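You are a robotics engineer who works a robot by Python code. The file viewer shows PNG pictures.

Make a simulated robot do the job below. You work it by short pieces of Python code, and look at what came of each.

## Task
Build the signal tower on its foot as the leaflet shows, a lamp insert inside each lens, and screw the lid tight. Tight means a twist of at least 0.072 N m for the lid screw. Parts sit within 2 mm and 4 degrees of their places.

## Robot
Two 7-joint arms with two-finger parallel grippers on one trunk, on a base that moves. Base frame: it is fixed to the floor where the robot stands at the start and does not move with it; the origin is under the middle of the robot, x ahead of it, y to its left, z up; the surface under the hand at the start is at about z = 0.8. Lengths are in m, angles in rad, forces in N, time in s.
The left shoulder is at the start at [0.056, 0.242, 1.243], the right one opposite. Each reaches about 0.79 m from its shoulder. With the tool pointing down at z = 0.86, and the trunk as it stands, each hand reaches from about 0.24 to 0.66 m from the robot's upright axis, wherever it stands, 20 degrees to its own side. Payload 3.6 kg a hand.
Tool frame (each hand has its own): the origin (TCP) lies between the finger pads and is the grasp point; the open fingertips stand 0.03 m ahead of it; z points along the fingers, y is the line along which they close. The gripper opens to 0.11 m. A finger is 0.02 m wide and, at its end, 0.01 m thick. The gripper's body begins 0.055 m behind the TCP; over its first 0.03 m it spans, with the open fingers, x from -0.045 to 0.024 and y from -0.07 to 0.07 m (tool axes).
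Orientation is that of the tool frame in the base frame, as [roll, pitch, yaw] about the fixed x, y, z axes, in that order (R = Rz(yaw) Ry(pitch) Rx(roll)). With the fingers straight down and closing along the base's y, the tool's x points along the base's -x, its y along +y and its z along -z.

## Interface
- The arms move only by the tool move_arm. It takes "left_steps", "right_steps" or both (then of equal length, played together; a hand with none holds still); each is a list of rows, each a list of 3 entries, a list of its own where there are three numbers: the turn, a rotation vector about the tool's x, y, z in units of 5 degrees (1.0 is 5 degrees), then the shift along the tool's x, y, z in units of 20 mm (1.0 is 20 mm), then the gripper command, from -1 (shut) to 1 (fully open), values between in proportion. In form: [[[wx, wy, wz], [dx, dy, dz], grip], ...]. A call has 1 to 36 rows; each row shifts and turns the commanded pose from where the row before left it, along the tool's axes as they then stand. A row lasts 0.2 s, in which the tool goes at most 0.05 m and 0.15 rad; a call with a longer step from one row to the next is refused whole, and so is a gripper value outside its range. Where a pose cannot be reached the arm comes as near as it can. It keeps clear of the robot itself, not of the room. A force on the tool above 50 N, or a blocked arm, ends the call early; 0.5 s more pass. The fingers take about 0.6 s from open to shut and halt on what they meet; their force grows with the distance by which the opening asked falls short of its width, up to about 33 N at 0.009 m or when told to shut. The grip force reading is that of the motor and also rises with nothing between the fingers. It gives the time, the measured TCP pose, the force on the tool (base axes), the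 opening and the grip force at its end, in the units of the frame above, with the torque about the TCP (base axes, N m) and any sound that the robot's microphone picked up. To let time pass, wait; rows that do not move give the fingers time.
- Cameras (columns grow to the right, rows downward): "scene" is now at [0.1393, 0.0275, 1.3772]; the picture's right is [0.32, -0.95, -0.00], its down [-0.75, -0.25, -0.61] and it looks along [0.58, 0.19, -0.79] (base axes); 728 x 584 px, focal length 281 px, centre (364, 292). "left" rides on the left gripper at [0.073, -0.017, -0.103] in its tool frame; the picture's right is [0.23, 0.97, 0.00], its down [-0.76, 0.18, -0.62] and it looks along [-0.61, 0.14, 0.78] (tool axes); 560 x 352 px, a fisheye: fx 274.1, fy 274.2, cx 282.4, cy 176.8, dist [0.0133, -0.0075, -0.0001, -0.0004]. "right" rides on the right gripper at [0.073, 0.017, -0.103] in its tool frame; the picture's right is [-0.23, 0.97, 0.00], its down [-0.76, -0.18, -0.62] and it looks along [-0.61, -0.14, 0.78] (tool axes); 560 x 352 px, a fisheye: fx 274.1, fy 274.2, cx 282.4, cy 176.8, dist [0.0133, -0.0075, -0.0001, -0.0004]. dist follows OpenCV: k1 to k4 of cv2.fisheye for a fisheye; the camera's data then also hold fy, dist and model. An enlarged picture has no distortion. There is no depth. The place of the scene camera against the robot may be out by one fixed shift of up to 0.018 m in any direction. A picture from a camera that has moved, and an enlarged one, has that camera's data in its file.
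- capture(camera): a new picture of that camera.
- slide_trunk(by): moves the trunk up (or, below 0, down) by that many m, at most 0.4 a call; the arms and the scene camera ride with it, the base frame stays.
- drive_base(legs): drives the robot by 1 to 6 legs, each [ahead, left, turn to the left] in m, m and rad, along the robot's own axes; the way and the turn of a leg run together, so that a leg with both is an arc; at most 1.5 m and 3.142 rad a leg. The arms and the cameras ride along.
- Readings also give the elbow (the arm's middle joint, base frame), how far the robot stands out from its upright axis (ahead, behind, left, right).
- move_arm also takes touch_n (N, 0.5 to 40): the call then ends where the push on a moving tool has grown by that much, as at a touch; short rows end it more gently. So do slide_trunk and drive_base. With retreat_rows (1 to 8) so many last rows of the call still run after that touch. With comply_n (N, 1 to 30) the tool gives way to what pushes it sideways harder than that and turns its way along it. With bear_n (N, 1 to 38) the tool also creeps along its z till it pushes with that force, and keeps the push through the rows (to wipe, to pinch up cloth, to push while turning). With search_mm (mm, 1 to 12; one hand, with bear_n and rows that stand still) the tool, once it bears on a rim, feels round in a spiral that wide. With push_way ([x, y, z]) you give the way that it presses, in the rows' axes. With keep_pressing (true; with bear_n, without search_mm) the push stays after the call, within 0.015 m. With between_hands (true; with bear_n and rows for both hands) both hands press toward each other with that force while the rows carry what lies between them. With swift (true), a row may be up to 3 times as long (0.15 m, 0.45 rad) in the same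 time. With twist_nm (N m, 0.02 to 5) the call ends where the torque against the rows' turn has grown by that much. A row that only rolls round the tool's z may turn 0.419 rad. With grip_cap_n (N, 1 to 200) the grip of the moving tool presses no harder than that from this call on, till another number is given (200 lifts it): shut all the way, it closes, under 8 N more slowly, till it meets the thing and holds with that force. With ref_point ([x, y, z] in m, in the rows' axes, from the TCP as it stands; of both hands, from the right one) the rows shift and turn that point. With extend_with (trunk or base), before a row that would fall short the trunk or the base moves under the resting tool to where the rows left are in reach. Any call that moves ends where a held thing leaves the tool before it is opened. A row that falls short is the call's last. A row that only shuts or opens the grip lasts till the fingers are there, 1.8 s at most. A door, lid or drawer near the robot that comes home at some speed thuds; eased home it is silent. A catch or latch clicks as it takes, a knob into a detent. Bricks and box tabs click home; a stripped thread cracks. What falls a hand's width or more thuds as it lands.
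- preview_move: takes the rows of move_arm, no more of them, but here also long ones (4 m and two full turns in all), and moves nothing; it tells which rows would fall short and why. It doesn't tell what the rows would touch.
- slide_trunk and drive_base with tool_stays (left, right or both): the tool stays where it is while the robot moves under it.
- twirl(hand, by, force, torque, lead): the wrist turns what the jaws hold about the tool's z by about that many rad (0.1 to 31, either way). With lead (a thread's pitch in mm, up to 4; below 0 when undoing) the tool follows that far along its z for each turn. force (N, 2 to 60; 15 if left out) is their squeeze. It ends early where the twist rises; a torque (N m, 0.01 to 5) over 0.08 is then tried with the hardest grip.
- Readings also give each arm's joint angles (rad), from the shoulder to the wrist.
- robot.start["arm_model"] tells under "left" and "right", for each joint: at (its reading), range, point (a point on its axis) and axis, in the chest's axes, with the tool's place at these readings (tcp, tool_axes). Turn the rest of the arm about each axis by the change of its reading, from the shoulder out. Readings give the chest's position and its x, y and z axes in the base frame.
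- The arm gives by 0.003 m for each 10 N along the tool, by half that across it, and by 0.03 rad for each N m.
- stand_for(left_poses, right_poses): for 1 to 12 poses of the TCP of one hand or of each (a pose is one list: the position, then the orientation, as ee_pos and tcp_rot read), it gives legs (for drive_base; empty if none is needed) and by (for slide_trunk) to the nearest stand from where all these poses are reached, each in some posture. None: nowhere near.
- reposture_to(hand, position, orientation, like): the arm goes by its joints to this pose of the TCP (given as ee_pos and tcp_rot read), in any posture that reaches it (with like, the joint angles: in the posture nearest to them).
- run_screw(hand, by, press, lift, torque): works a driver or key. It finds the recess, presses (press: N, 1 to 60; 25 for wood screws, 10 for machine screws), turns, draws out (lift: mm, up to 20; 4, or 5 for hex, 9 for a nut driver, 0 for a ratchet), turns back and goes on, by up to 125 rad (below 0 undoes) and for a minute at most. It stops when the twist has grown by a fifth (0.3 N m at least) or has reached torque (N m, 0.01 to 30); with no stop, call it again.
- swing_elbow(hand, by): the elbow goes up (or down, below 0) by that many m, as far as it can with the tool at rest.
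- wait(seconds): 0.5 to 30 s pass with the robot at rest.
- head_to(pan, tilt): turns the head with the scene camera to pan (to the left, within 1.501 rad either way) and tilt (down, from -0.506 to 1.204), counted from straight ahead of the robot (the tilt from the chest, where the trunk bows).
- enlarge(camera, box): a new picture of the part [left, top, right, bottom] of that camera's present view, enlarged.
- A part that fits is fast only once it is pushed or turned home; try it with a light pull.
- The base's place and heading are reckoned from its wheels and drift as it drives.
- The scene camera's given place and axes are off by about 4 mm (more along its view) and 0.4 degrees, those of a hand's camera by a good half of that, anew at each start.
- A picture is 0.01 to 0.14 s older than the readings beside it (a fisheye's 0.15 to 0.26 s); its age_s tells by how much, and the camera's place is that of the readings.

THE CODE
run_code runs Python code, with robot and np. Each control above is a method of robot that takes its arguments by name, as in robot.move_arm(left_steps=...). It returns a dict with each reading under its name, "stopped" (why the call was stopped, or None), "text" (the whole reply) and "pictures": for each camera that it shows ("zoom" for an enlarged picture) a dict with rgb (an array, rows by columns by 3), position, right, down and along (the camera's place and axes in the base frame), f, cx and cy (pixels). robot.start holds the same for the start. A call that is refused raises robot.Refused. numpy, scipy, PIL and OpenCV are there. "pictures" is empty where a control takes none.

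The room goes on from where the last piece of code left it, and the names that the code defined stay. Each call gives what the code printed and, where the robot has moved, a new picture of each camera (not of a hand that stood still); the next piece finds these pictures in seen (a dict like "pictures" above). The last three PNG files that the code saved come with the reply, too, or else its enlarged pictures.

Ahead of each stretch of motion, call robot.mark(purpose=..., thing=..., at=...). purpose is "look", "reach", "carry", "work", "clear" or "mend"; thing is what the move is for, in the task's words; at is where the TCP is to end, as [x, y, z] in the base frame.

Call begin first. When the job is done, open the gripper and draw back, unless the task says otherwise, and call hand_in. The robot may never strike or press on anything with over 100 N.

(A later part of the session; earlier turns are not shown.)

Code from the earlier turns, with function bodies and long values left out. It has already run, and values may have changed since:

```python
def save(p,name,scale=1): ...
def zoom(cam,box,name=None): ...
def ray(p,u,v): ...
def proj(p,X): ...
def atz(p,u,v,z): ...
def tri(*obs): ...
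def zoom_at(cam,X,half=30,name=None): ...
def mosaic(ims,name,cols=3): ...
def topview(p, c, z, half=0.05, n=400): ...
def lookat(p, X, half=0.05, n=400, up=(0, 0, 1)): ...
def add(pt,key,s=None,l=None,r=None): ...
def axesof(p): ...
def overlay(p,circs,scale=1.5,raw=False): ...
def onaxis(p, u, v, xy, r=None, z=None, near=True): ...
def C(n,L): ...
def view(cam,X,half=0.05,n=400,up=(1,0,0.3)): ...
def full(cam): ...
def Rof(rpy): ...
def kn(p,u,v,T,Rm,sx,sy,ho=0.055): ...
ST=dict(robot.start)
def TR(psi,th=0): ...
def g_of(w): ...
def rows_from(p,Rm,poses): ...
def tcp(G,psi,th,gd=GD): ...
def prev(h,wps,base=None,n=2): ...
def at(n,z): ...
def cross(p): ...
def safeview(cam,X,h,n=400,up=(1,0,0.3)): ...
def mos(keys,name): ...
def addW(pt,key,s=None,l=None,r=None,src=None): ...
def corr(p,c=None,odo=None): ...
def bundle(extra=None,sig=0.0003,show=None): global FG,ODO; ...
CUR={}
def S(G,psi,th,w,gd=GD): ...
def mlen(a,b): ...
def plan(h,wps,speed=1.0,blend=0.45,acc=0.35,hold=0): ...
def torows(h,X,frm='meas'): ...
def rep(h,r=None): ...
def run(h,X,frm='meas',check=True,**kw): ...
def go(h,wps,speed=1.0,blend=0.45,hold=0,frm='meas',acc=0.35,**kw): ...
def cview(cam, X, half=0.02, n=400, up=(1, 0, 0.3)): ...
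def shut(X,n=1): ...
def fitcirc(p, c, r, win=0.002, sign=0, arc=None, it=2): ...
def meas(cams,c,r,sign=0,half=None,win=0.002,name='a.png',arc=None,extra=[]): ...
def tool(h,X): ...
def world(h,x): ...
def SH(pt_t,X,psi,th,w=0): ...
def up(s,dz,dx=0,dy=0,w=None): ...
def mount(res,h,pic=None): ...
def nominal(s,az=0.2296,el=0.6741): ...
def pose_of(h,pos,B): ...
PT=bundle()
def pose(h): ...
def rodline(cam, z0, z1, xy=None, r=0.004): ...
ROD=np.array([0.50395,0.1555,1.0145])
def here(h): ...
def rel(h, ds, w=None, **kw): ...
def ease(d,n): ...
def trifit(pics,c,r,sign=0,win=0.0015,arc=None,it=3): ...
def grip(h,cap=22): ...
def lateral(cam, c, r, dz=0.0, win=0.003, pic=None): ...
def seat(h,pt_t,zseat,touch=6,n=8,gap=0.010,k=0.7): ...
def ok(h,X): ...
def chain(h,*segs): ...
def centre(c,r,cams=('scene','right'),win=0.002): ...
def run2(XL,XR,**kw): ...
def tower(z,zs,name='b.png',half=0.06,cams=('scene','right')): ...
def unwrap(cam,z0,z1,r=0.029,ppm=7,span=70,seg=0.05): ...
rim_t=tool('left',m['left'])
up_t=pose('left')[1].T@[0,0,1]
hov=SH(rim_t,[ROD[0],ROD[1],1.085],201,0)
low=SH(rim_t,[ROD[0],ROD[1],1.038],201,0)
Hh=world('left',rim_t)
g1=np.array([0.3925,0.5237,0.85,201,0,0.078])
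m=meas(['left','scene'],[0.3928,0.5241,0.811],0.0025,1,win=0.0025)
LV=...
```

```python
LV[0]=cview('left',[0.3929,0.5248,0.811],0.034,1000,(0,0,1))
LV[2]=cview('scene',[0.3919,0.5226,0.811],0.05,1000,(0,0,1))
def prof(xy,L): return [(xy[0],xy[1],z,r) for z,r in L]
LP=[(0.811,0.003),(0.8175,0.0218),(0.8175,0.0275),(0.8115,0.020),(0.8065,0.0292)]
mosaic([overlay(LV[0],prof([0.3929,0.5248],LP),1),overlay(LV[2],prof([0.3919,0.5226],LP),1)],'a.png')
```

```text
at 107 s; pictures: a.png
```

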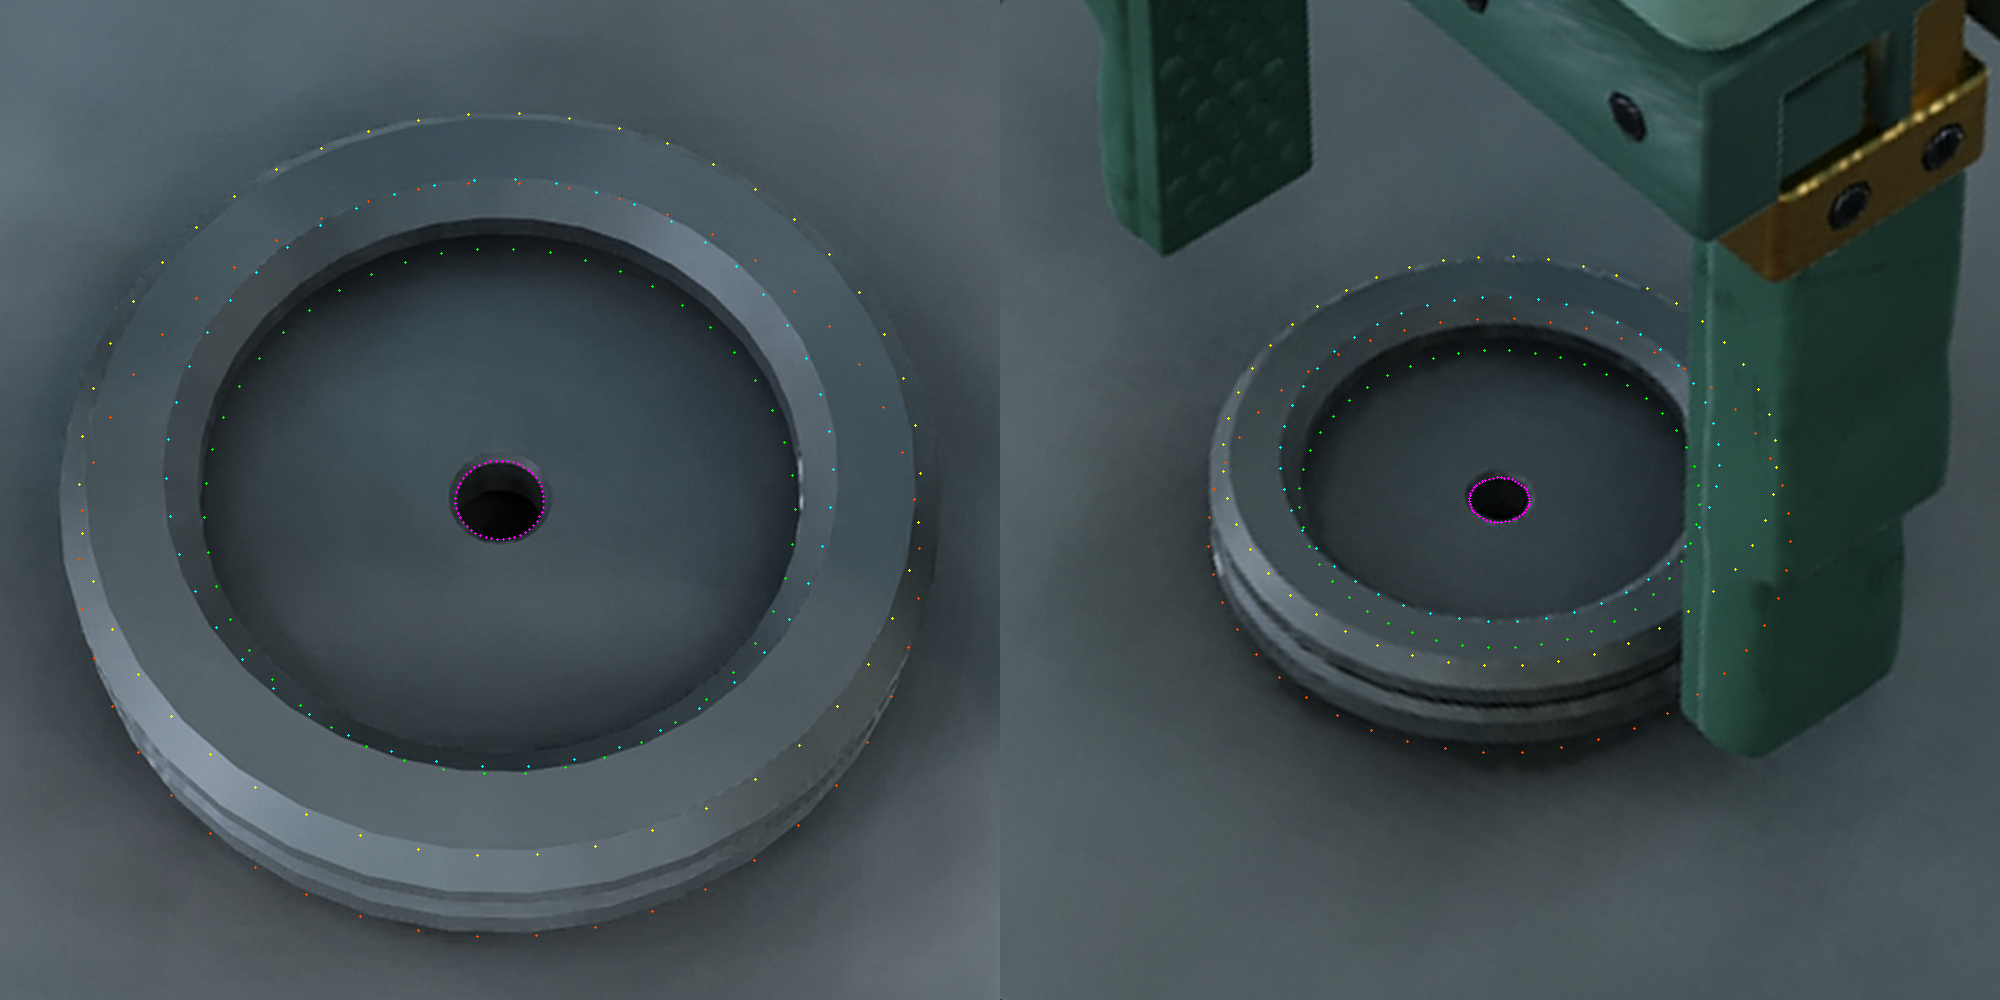

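```python
d=pose('left')[1]@[-0.0017,0.0006,0.0148]
r=rel('left',ease(d,3)+[[0,0,0]]*2,w=[0.078,0.074,0.07,0.07,0],grip_cap_n=28)
m=meas(['left'],[0.3929,0.5248,0.811],0.003,1,win=0.0025,extra=[cview('scene',[0.3919,0.5226,0.811],0.05,700,(0,0,1))]); lid_t=tool('left',m['left']); up_t=pose('left')[1].T@[0,0,1]; print(lid_t)
```

```text
left t 108.9 pos [0.3924 0.5269 0.8352] err mm [-0.3  2.1 -0.1] rot err [-0.003 -0.003 -0.002] F [0.4, 0.1, 0.1] T [-0.02, 0.01, 0.01] w 0.057 26.6 q [1.255, 1.023, -1.676, 1.403, 1.773, -1.271, 0.777] chest [0.1405, -0.0159, 1.2443]
stopped: None {'left_mean force': [-0.21, 0.02, -0.25], 'right_mean force': [-0.06, -0.05, 0.22], "left joints allow a turn about the tool's z of": [3.665, -2.269]}
left [0.3926 0.5272 0.811 ] r 3.00 res 0.02
[-0.0002  0.0003  0.0242]
at 109 s; pictures: scene, left, a.png
```

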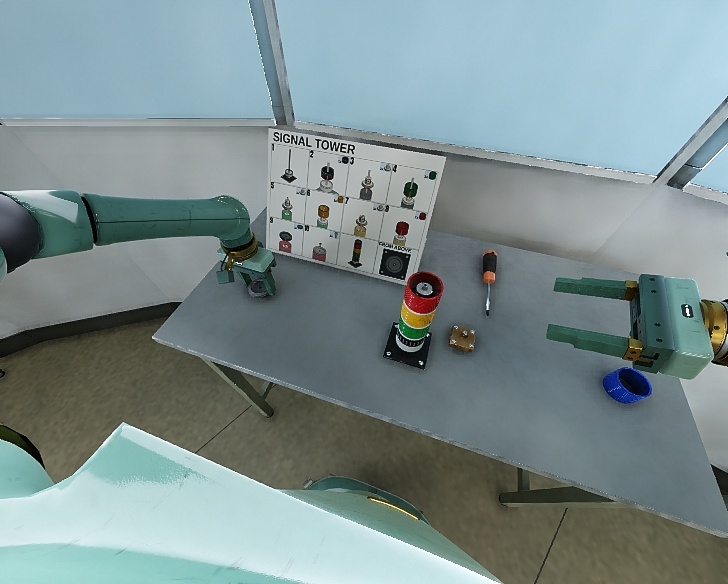

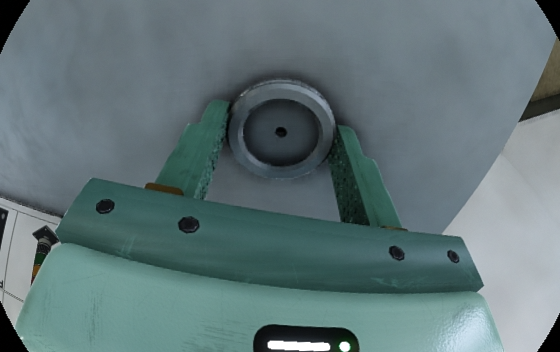

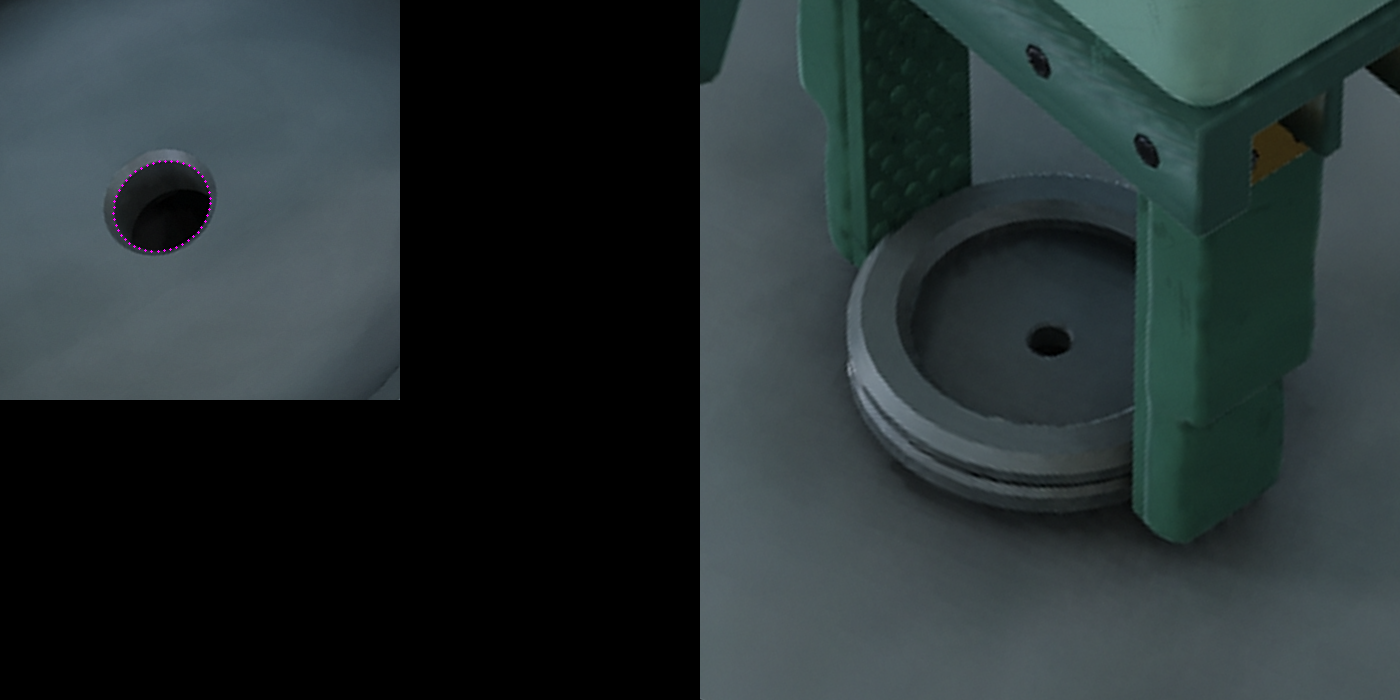

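```python
hov=SH(lid_t,[ROD[0],ROD[1],1.036],201,0)
robot.mark(purpose='carry',thing='lid',at=[float(hov[0]),float(hov[1]),1.042])
r=go('left',[up(CUR['left'],0.10),up(hov,0.028,-0.04,0.12),up(hov,0.022),hov],speed=0.9,hold=3)
Hh=world('left',lid_t); print(Hh,'axis',pose('left')[1]@up_t)
m=meas(['left'],Hh,0.003,1); print(tool('left',m['left']))
lateral('right',Hh,0.029); lateral('scene',Hh,0.003,win=0.0025); c0=centre([*ROD[:2],1.008],0.029)
tower(1.02,[],half=0.045)
```

```text
left t 112.8 pos [0.5051 0.1531 1.0603] err mm [ 1.2 -2.   0.2] rot err [ 0.001 -0.003  0.001] F [0.8, 0.4, -1.1] T [0.01, 0.0, -0.01] w 0.057 26.2 q [1.817, 0.286, -1.721, 1.709, 2.225, -1.737, 1.934] chest [0.1406, -0.0162, 1.2449]
stopped: None {'left_mean force': [-0.06, 0.19, -0.41], 'right_mean force': [0.07, 0.18, 0.1], "left joints allow a turn about the tool's z of": [5.585, -1.745]}
[0.5053 0.1535 1.0362] axis [ 0.0001 -0.0038  1.    ]
left [0.5053 0.1535 1.0362] r 3.01 res 0.02
[-0.0003  0.0003  0.0242]
right n [-0.9522 -0.3054] offset from rod -0.01 mm, width 58.6
scene n [-0.3337  0.9427] offset from rod -2.32 mm, width 7.8
scene n [-0.3411  0.94  ] offset from rod 0.46 mm, width 58.9
right n [-0.9515 -0.3077] offset from rod -0.08 mm, width 57.2
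offset from rod mm [-0.0703  0.4692]
at 113 s; pictures: scene, left, a.png, b.png
```

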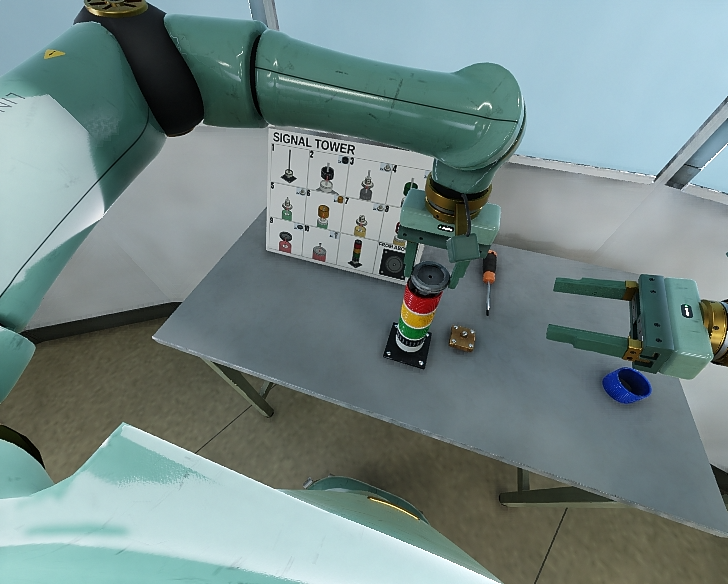

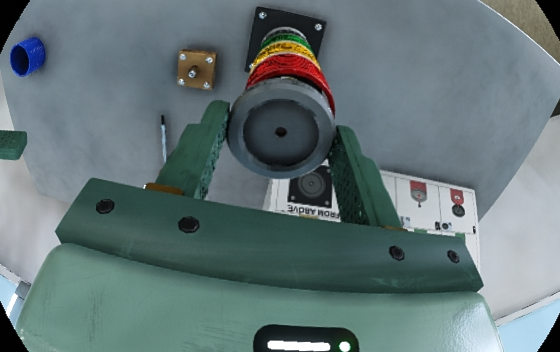

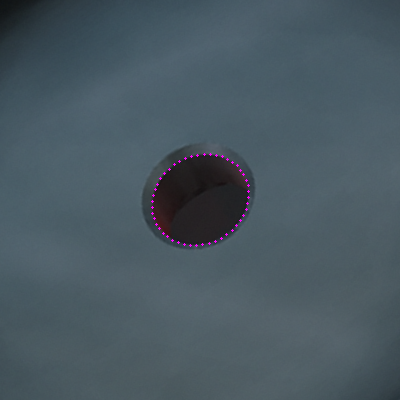

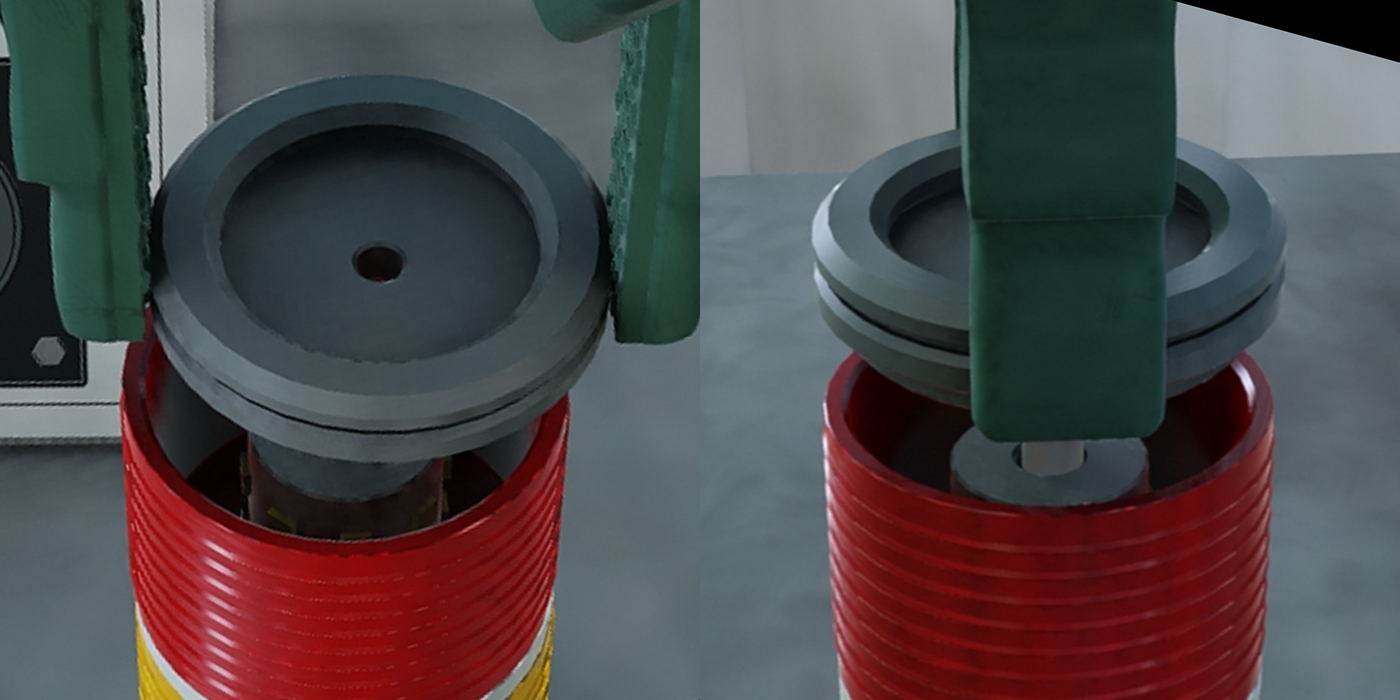

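```python
nS=np.array([-0.3411,0.94]); nR=np.array([-0.9515,-0.3077])
def lidoff():
    Hh=world('left',lid_t); m=meas(['scene'],Hh,0.003,1,win=0.002)
    a=(m['scene']-ROD)[:2]@nS-0.00012; b=lateral('right',Hh+[0,0,0.003],0.029)[1]+0.00025
    d=np.linalg.solve(np.array([nS,nR]),[a,b]); print('lid from rod mm',a*1000,b*1000,d*1000); return d
d=lidoff()
lid_t=tool('left',np.r_[ROD[:2]+d,Hh[2]])
r=rel('left',ease(np.r_[-d,-0.009],3)+[[0,0,0]]*3)
d=lidoff(); tower(1.02,[],half=0.045)
```

```text
scene [0.5055 0.1522 1.0362] r 2.96 res 0.03
right n [-0.9522 -0.3054] offset from rod -0.05 mm, width 54.8
lid from rod mm -3.7501496177424563 0.2041856761606074 [ 0.9626 -3.6402]
left t 114.1 pos [0.5064 0.1578 1.0521] err mm [2.3 1.  0.8] rot err [ 0.001 -0.001  0.001] F [0.5, 0.5, -0.7] T [0.0, 0.01, -0.01] w 0.057 25.9 q [1.796, 0.295, -1.728, 1.71, 2.197, -1.724, 1.923] chest [0.1405, -0.0161, 1.2449]
stopped: None {'left_mean force': [0.07, 0.36, -0.11], 'right_mean force': [-0.36, 0.13, -0.03], "left joints allow a turn about the tool's z of": [5.585, -1.745]}
scene [0.5044 0.1557 1.028 ] r 3.00 res 0.05
right n [-0.9542 -0.299 ] offset from rod -1.56 mm, width 54.4
lid from rod mm -0.0892207786559221 -1.3076879502433505 [1.2575 0.3614]
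at 114 s; pictures: scene, left, a.png, b.png
```

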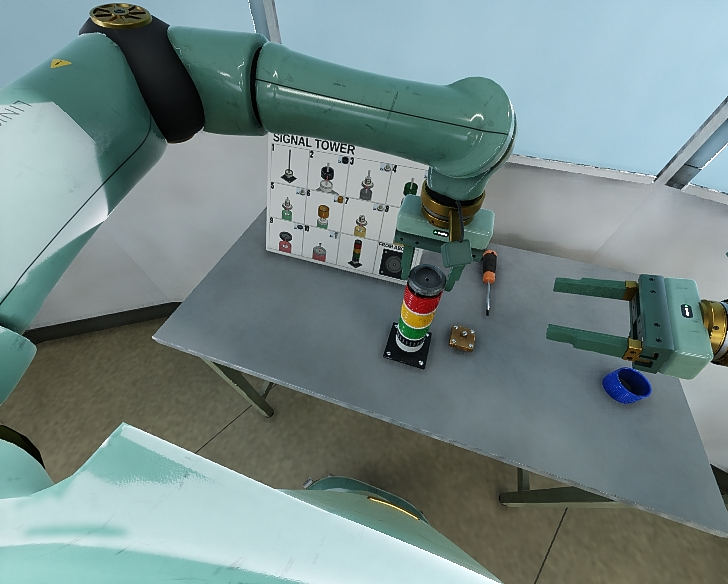

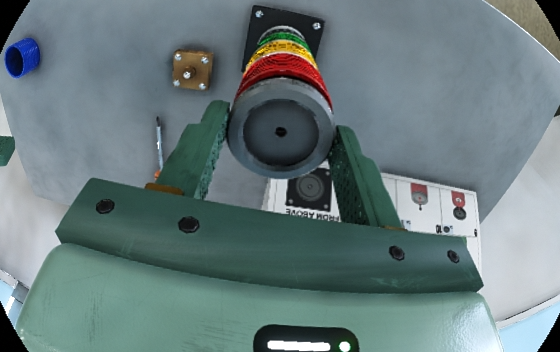

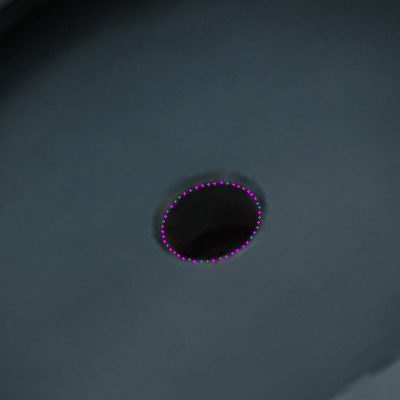

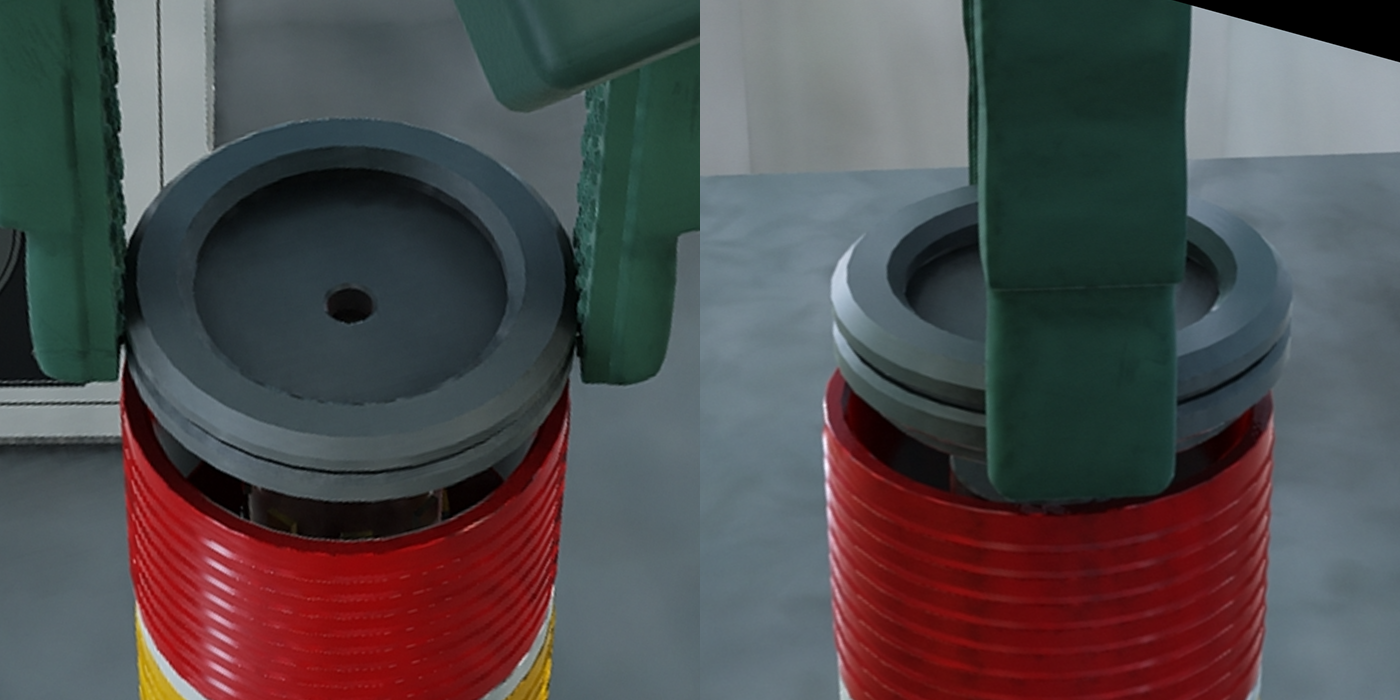

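```python
r=rel('left',[[-0.001,-0.0003,-0.001],[-0.0003,0,-0.0015]]+[[0,0,-0.0015]]*11,touch_n=7); print(world('left',lid_t))
d=lidoff(); tower(1.015,[],half=0.045)
mosaic([cview('left',world('left',lid_t),0.008,500)],'c.png')
```

```text
left t 116.5 pos [0.5053 0.1565 1.0427] err mm [ 0.2 -1.   9.6] rot err [ 0.003 -0.005  0.002] F [0.9, 0.3, -0.3] T [0.03, -0.02, 0.03] w 0.057 26.3 q [1.784, 0.297, -1.735, 1.717, 2.175, -1.71, 1.927] chest [0.1404, -0.0161, 1.2448]
stopped: stopped in row 9 (left hand): the force on the tool changed by as much as was asked; the commanded pose now lies on the row's line, as far along as the tool got {"left joints allow a turn about the tool's z of": [5.585, -1.745], 'stopped in row 9 (left hand)': "the force on the tool changed by as much as was asked; the commanded pose now lies on the row's line, as far along as the tool got"}
[0.5052 0.1552 1.0185]
scene [0.5044 0.1554 1.0185] r 3.01 res 0.06
right n [-0.9529 -0.3031] offset from rod -0.10 mm, width 54.2
lid from rod mm -0.37869927705661494 0.14530111573765603 [-0.0201 -0.4102]
at 116 s; pictures: scene, left, a.png, b.png, c.png
```

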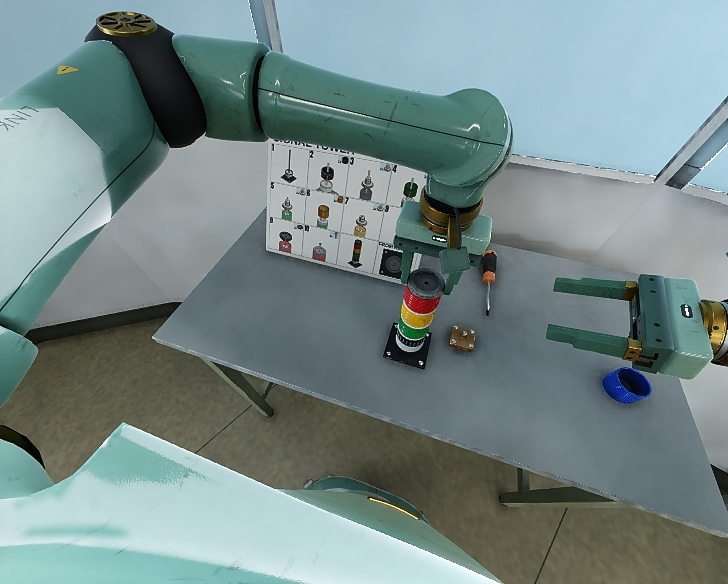

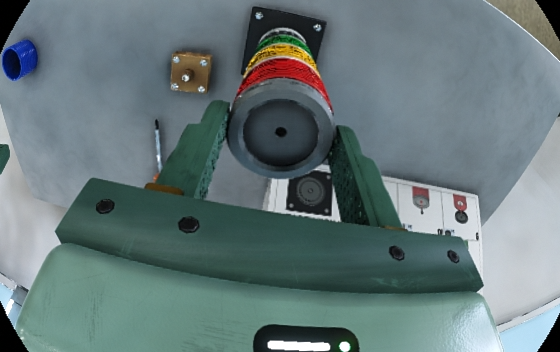

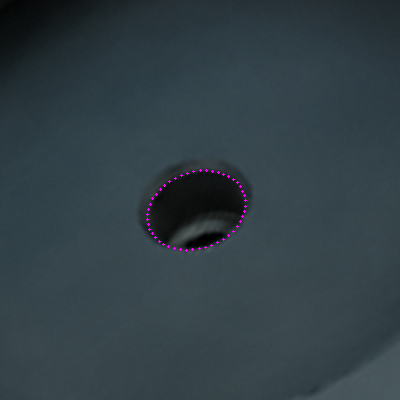

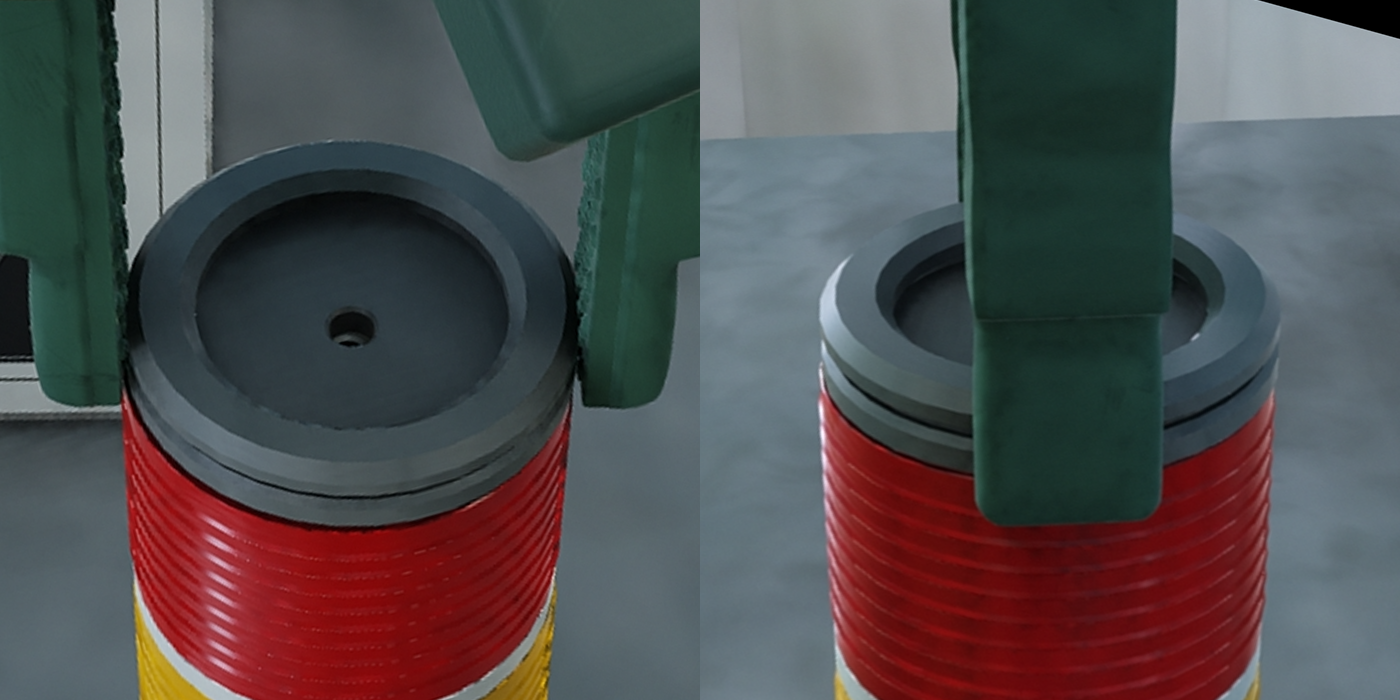

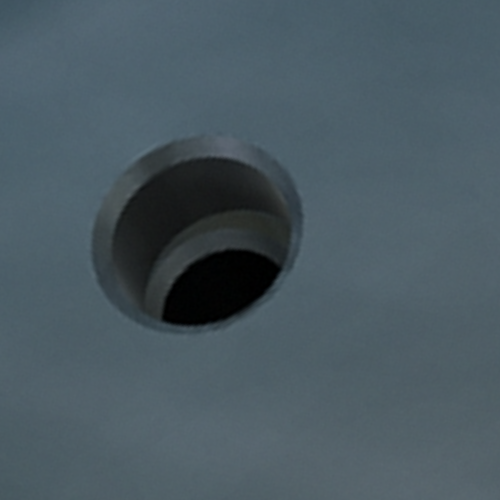

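```python
sc=PT['screw']
SV=[cview(c,sc-[0,0,0.005],0.013,600,(0,0,1)) for c in('scene','left','right')]
mosaic([overlay(p,prof(sc,[(0.835,0.0033),(0.831,0.0045),(0.8255,0.008)]),1) for p in SV],'a.png')
mosaic([zoom('scene',[258,226,268,234]),zoom('scene',[245,238,257,250])],'b.png')
```

```text
at 116 s; pictures: a.png, b.png
```

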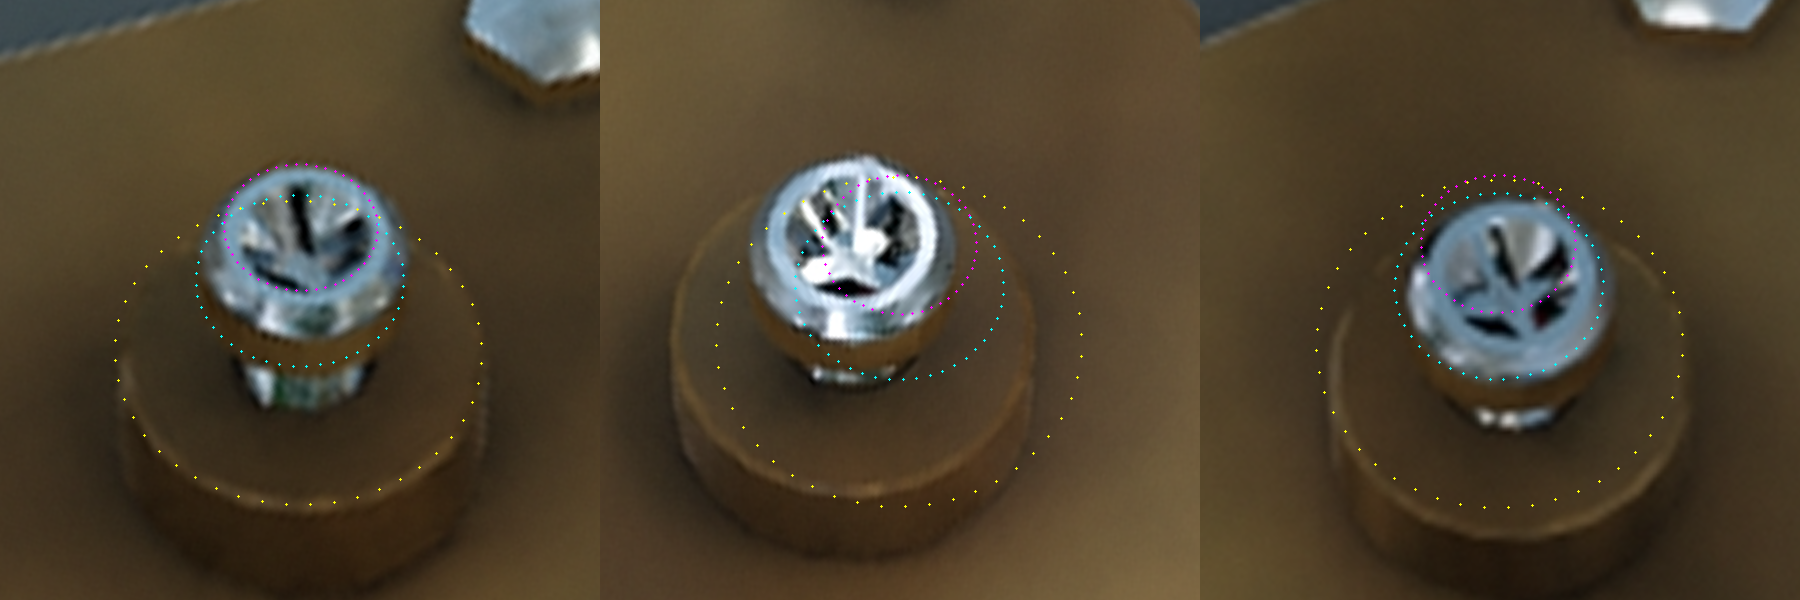

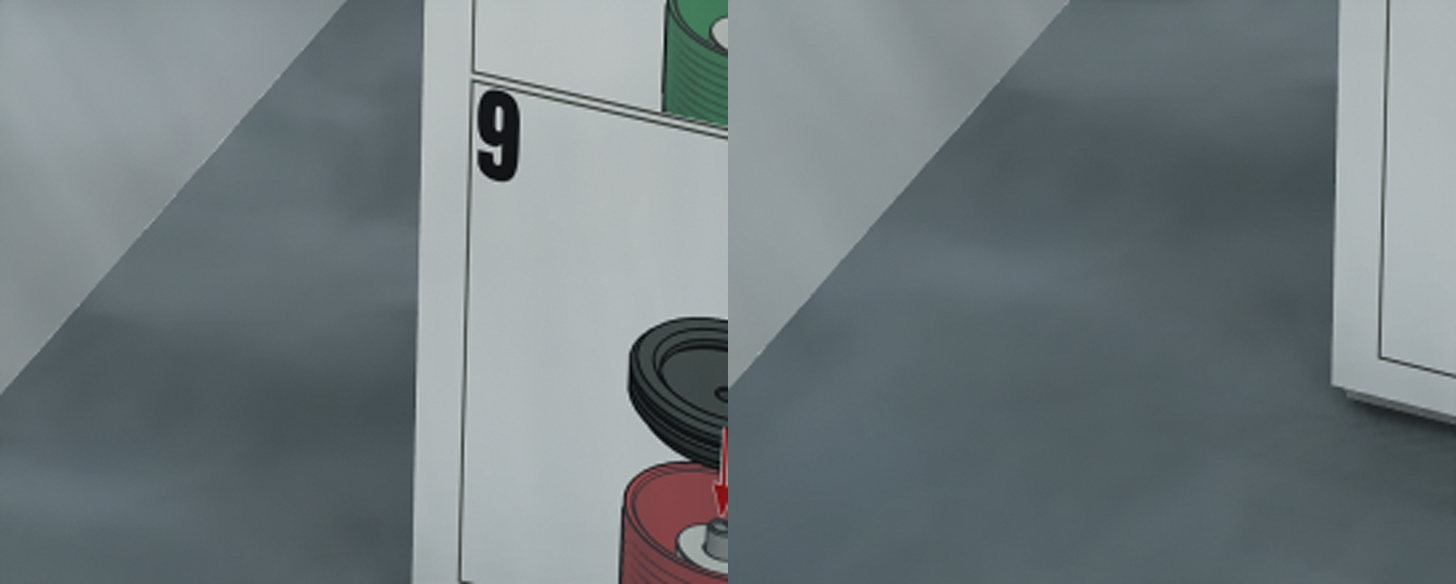

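```python
parkL=np.array([0.435,0.345,1.075,288,68,0.078])
robot.mark(purpose='clear',thing='lid',at=list(map(float,parkL[:3])))
r=rel('left',[[0,0,0]],w=0.078)
XL=plan('left',[up(CUR['left'],0.05),parkL],speed=0.9,hold=3)
g1=np.array([sc[0],sc[1],0.872,102,0,0.026])
XR=plan('right',[np.array([0.595,0.055,0.97,102,12,0.04]),up(g1,0.04),g1],speed=0.8,hold=3)
print(len(XL),len(XR))
robot.mark(purpose='reach',thing='lid screw',at=[float(sc[0]),float(sc[1]),0.856])
r=run2(XL,XR)
SV=[cview(c,sc-[0,0,0.005],0.016,700,(0,0,1)) for c in('right','scene')]
mosaic([overlay(p,prof(sc,[(0.8345,0.0033),(0.8295,0.0045),(0.825,0.008)]),1) for p in SV],'a.png')
tower(1.015,[],half=0.045,cams=('scene','left'))
```

```text
left t 117.0 pos [0.505  0.156  1.0422] err mm [-0.3 -0.5 -0.5] rot err [ 0.003 -0.004  0.001] F [0.3, 0.2, 0.3] T [-0.02, -0.02, -0.02] w 0.0781 0.0 q [1.784, 0.295, -1.737, 1.719, 2.175, -1.71, 1.927] chest [0.1405, -0.0162, 1.2449]
stopped: None {'left_mean force': [-0.01, -0.22, -0.32], 'right_mean force': [-0.09, -0.41, 0.21], "left joints allow a turn about the tool's z of": [5.585, -1.745]}
22 18
left t 121.5 pos [0.4347 0.3448 1.077 ] err mm [-0.3 -0.2  2. ] rot err [0.003 0.004 0.004] F [-0.2, 0.4, -0.2] T [-0.01, -0.03, -0.02] w 0.0781 0.0 q [1.007, 1.147, -1.011, 1.709, 2.85, -1.37, 2.115] chest [0.1402, -0.0152, 1.246]
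right t 121.5 pos [0.5897 0.0711 0.8711] err mm [-1.6 -0.9 -0.9] rot err [0.001 0.001 0.001] F [0.1, 0.1, -0.4] T [-0.01, -0.04, 0.02] w 0.0255 0.0 q [1.482, 0.312, -1.894, 1.408, -2.089, 1.384, -0.654] chest [0.1402, -0.0152, 1.246]
stopped: None {'left_mean force': [0.07, -0.22, 0.16], 'right_mean force': [-0.11, -0.45, 0.14], "left joints allow a turn about the tool's z of": [6.283, -0.873], "right joints allow a turn about the tool's z of": [4.014, -2.443]}
at 122 s; pictures: scene, right, left, a.png, b.png
```

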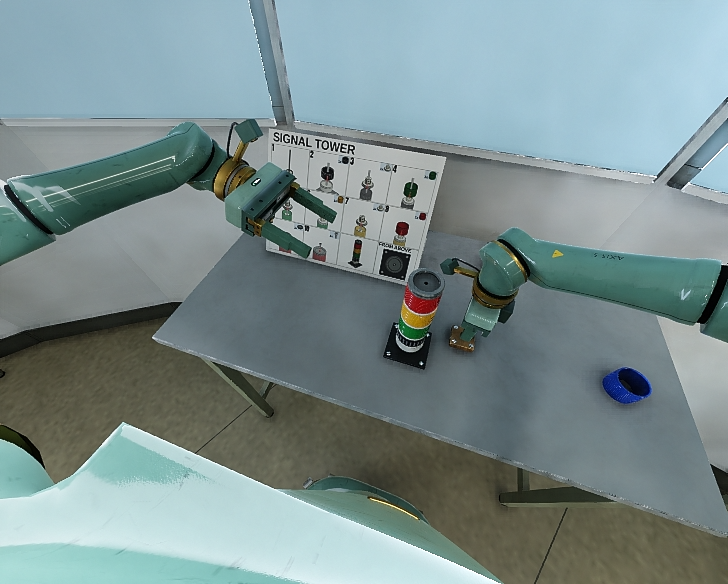

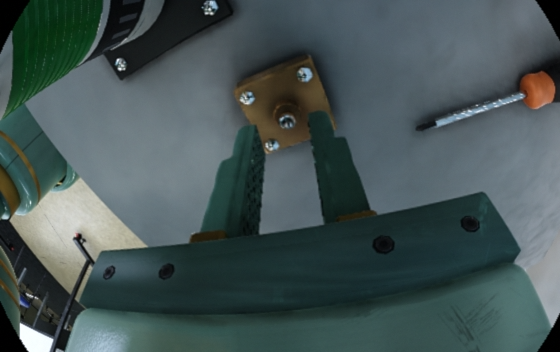

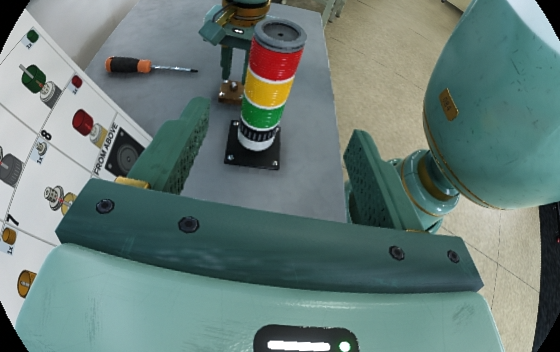

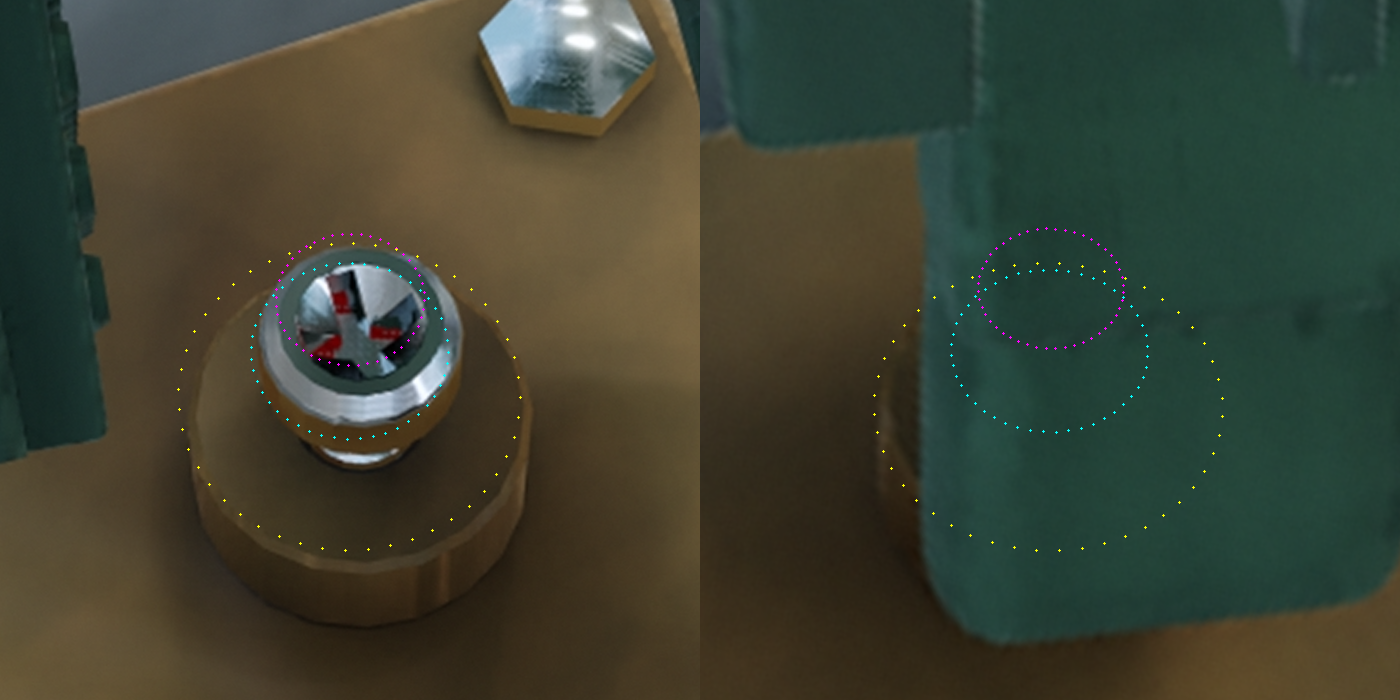

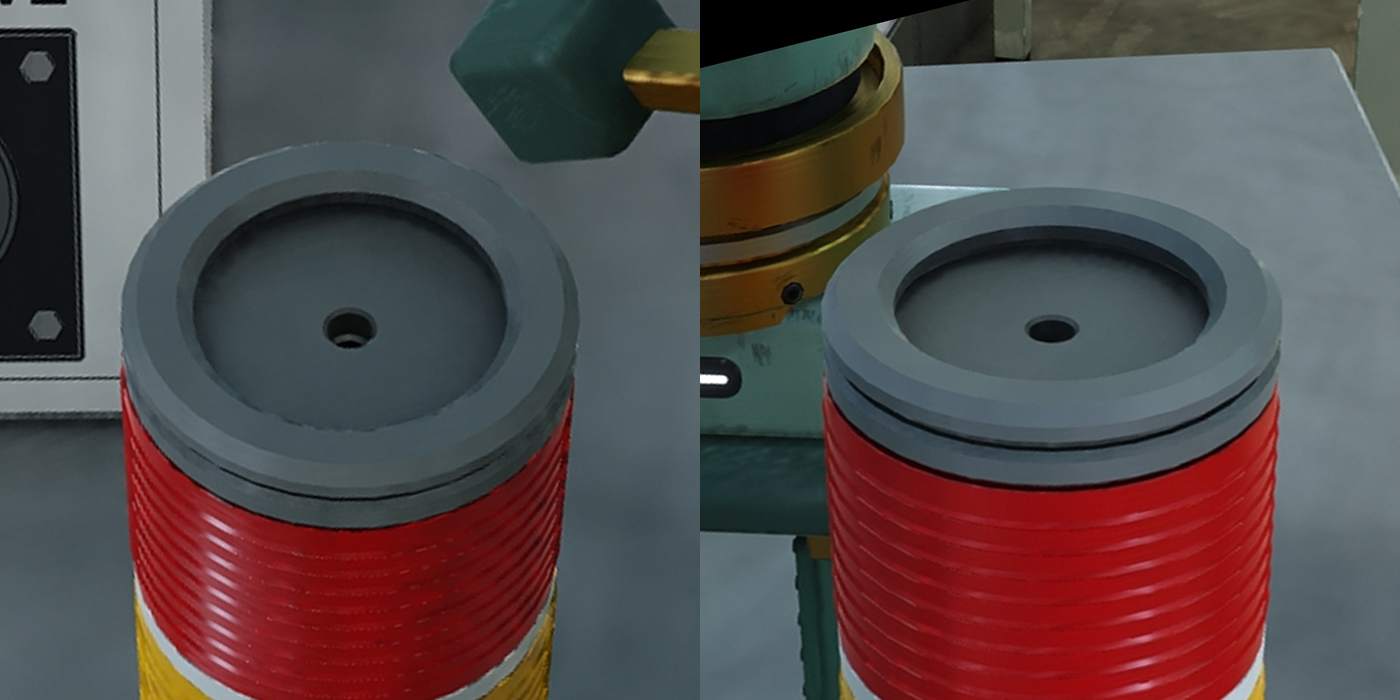

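```python
q=corr(SV[0]); top=atz(q,362,319,0.8345); print(top,tool('right',top))
HB=cview('right',[sc[0],sc[1],0.82],0.032,900,(0,0,1))
p,Rm=pose('right'); ho=ST['right_grip_width']/2
tips=[(*(p+Rm@[sx*0.0097,sy*(ho+0.0008),0.0268]),0.0001) for sx in(1,-1) for sy in(1,-1)]
LVw=cview('left',sc+[0,0,0.003],0.035,900,(0,0,1))
mosaic([overlay(HB,[(*(PT[k]+np.r_[(top-sc)[:2],0]),0.004) for k in('sa','sb','sc','sd')]+tips,1),overlay(LVw,prof(top,[(0.8345,0.0035),(0.8295,0.0045),(0.825,0.008)])+tips,1)],'a.png')
```

```text
[0.5908 0.073  0.8345] [0.0016 0.0015 0.0366]
at 122 s; pictures: a.png
```

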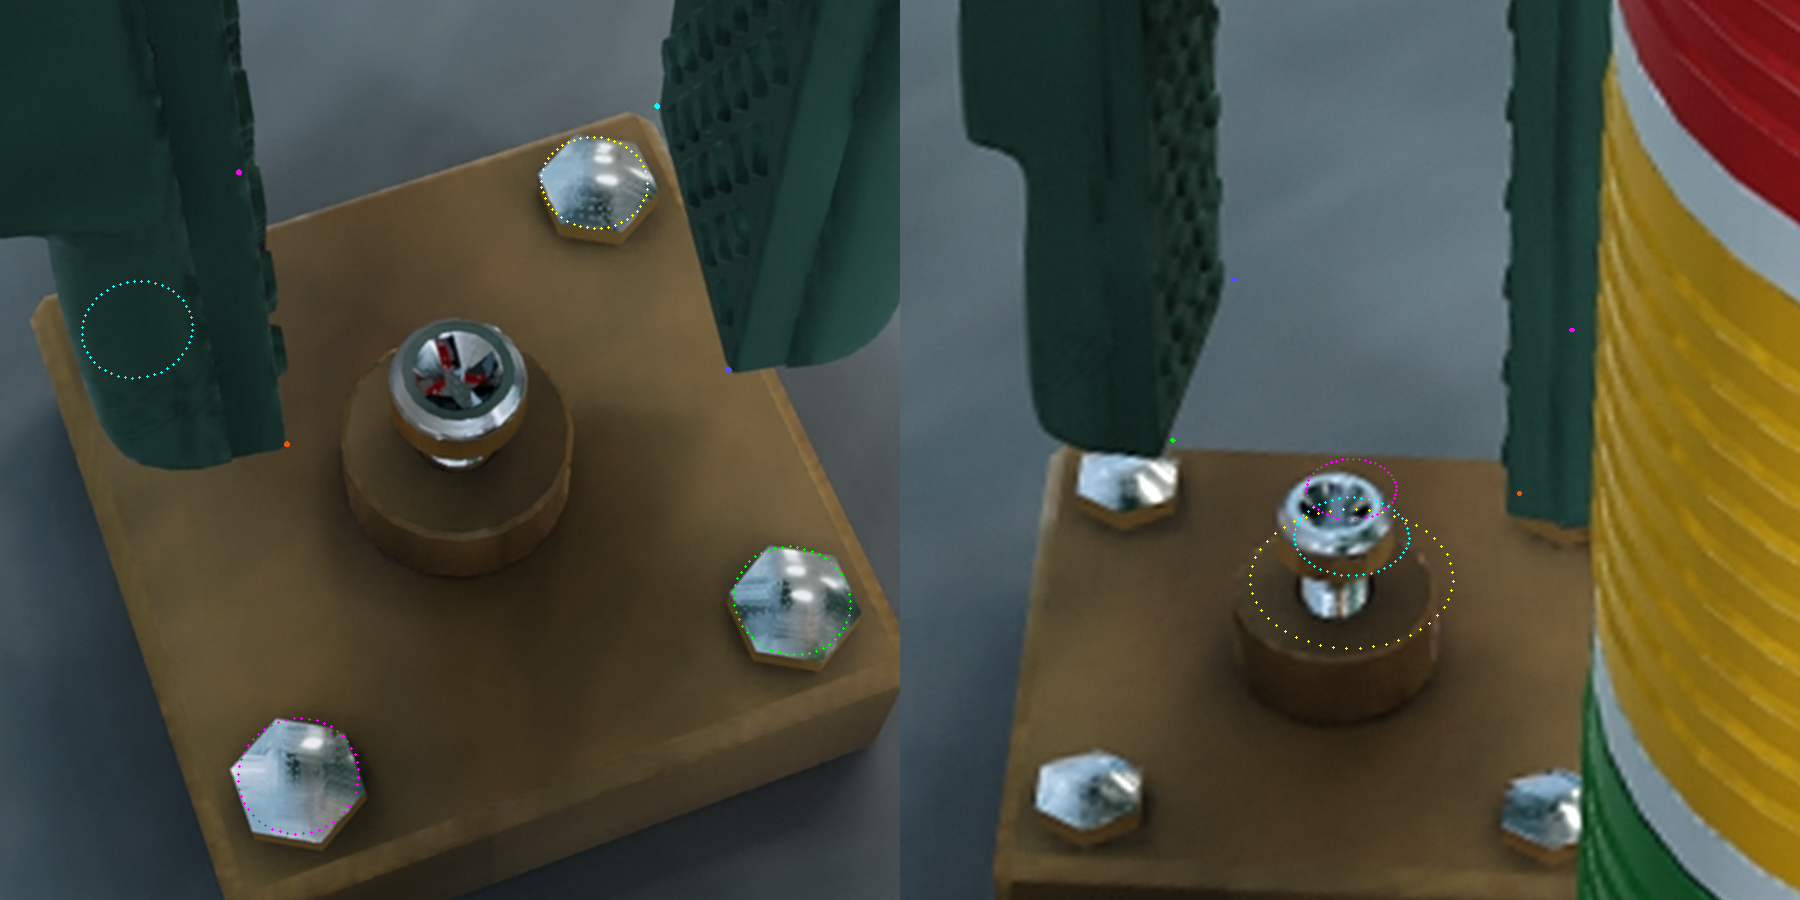

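```python
d=pose('right')[1]@[0.0016,0.0014,0.0152]
r=rel('right',ease(d,4)+[[0,0,0]]*3,w=0.019)
def screwview(zt=0.0213,xy=(0,0),name='a.png',cams=('right','left')):
    p,Rm=pose('right'); ho=ST['right_grip_width']/2; c=p+Rm@[xy[0],xy[1],zt]
    tips=[(*(p+Rm@[sx*0.0097,sy*(ho+0.0008),0.0268]),0.0001) for sx in(1,-1) for sy in(1,-1)]
    P=[cview(k,c-[0,0,0.006],0.018,700,(0,0,1)) for k in cams]
    mosaic([overlay(k,[(*c,0.0035),(*(c-[0,0,0.005]),0.0045)]+tips,1) for k in P],name); return P,c
SV,c=screwview()
cc,rr,e=fitcirc(SV[0],c,0.00355,0.001,1); print(cc,rr,e,tool('right',cc))
```

```text
right t 123.0 pos [0.5924 0.0747 0.8562] err mm [1.7 1.8 0.3] rot err [0.002 0.002 0.001] F [-0.2, 0.5, 0.0] T [-0.01, 0.0, 0.02] w 0.0185 0.0 q [1.45, 0.29, -1.897, 1.358, -2.093, 1.36, -0.663] chest [0.1402, -0.0152, 1.246]
stopped: None {'left_mean force': [-0.17, -0.08, 0.11], 'right_mean force': [0.33, -0.01, -0.34], "right joints allow a turn about the tool's z of": [4.014, -2.443]}
[0.5922 0.0744 0.8349] 0.003138068282339536 9.936309118832674e-05 [-0.0003 -0.0003  0.0213]
at 123 s; pictures: scene, right, a.png
```

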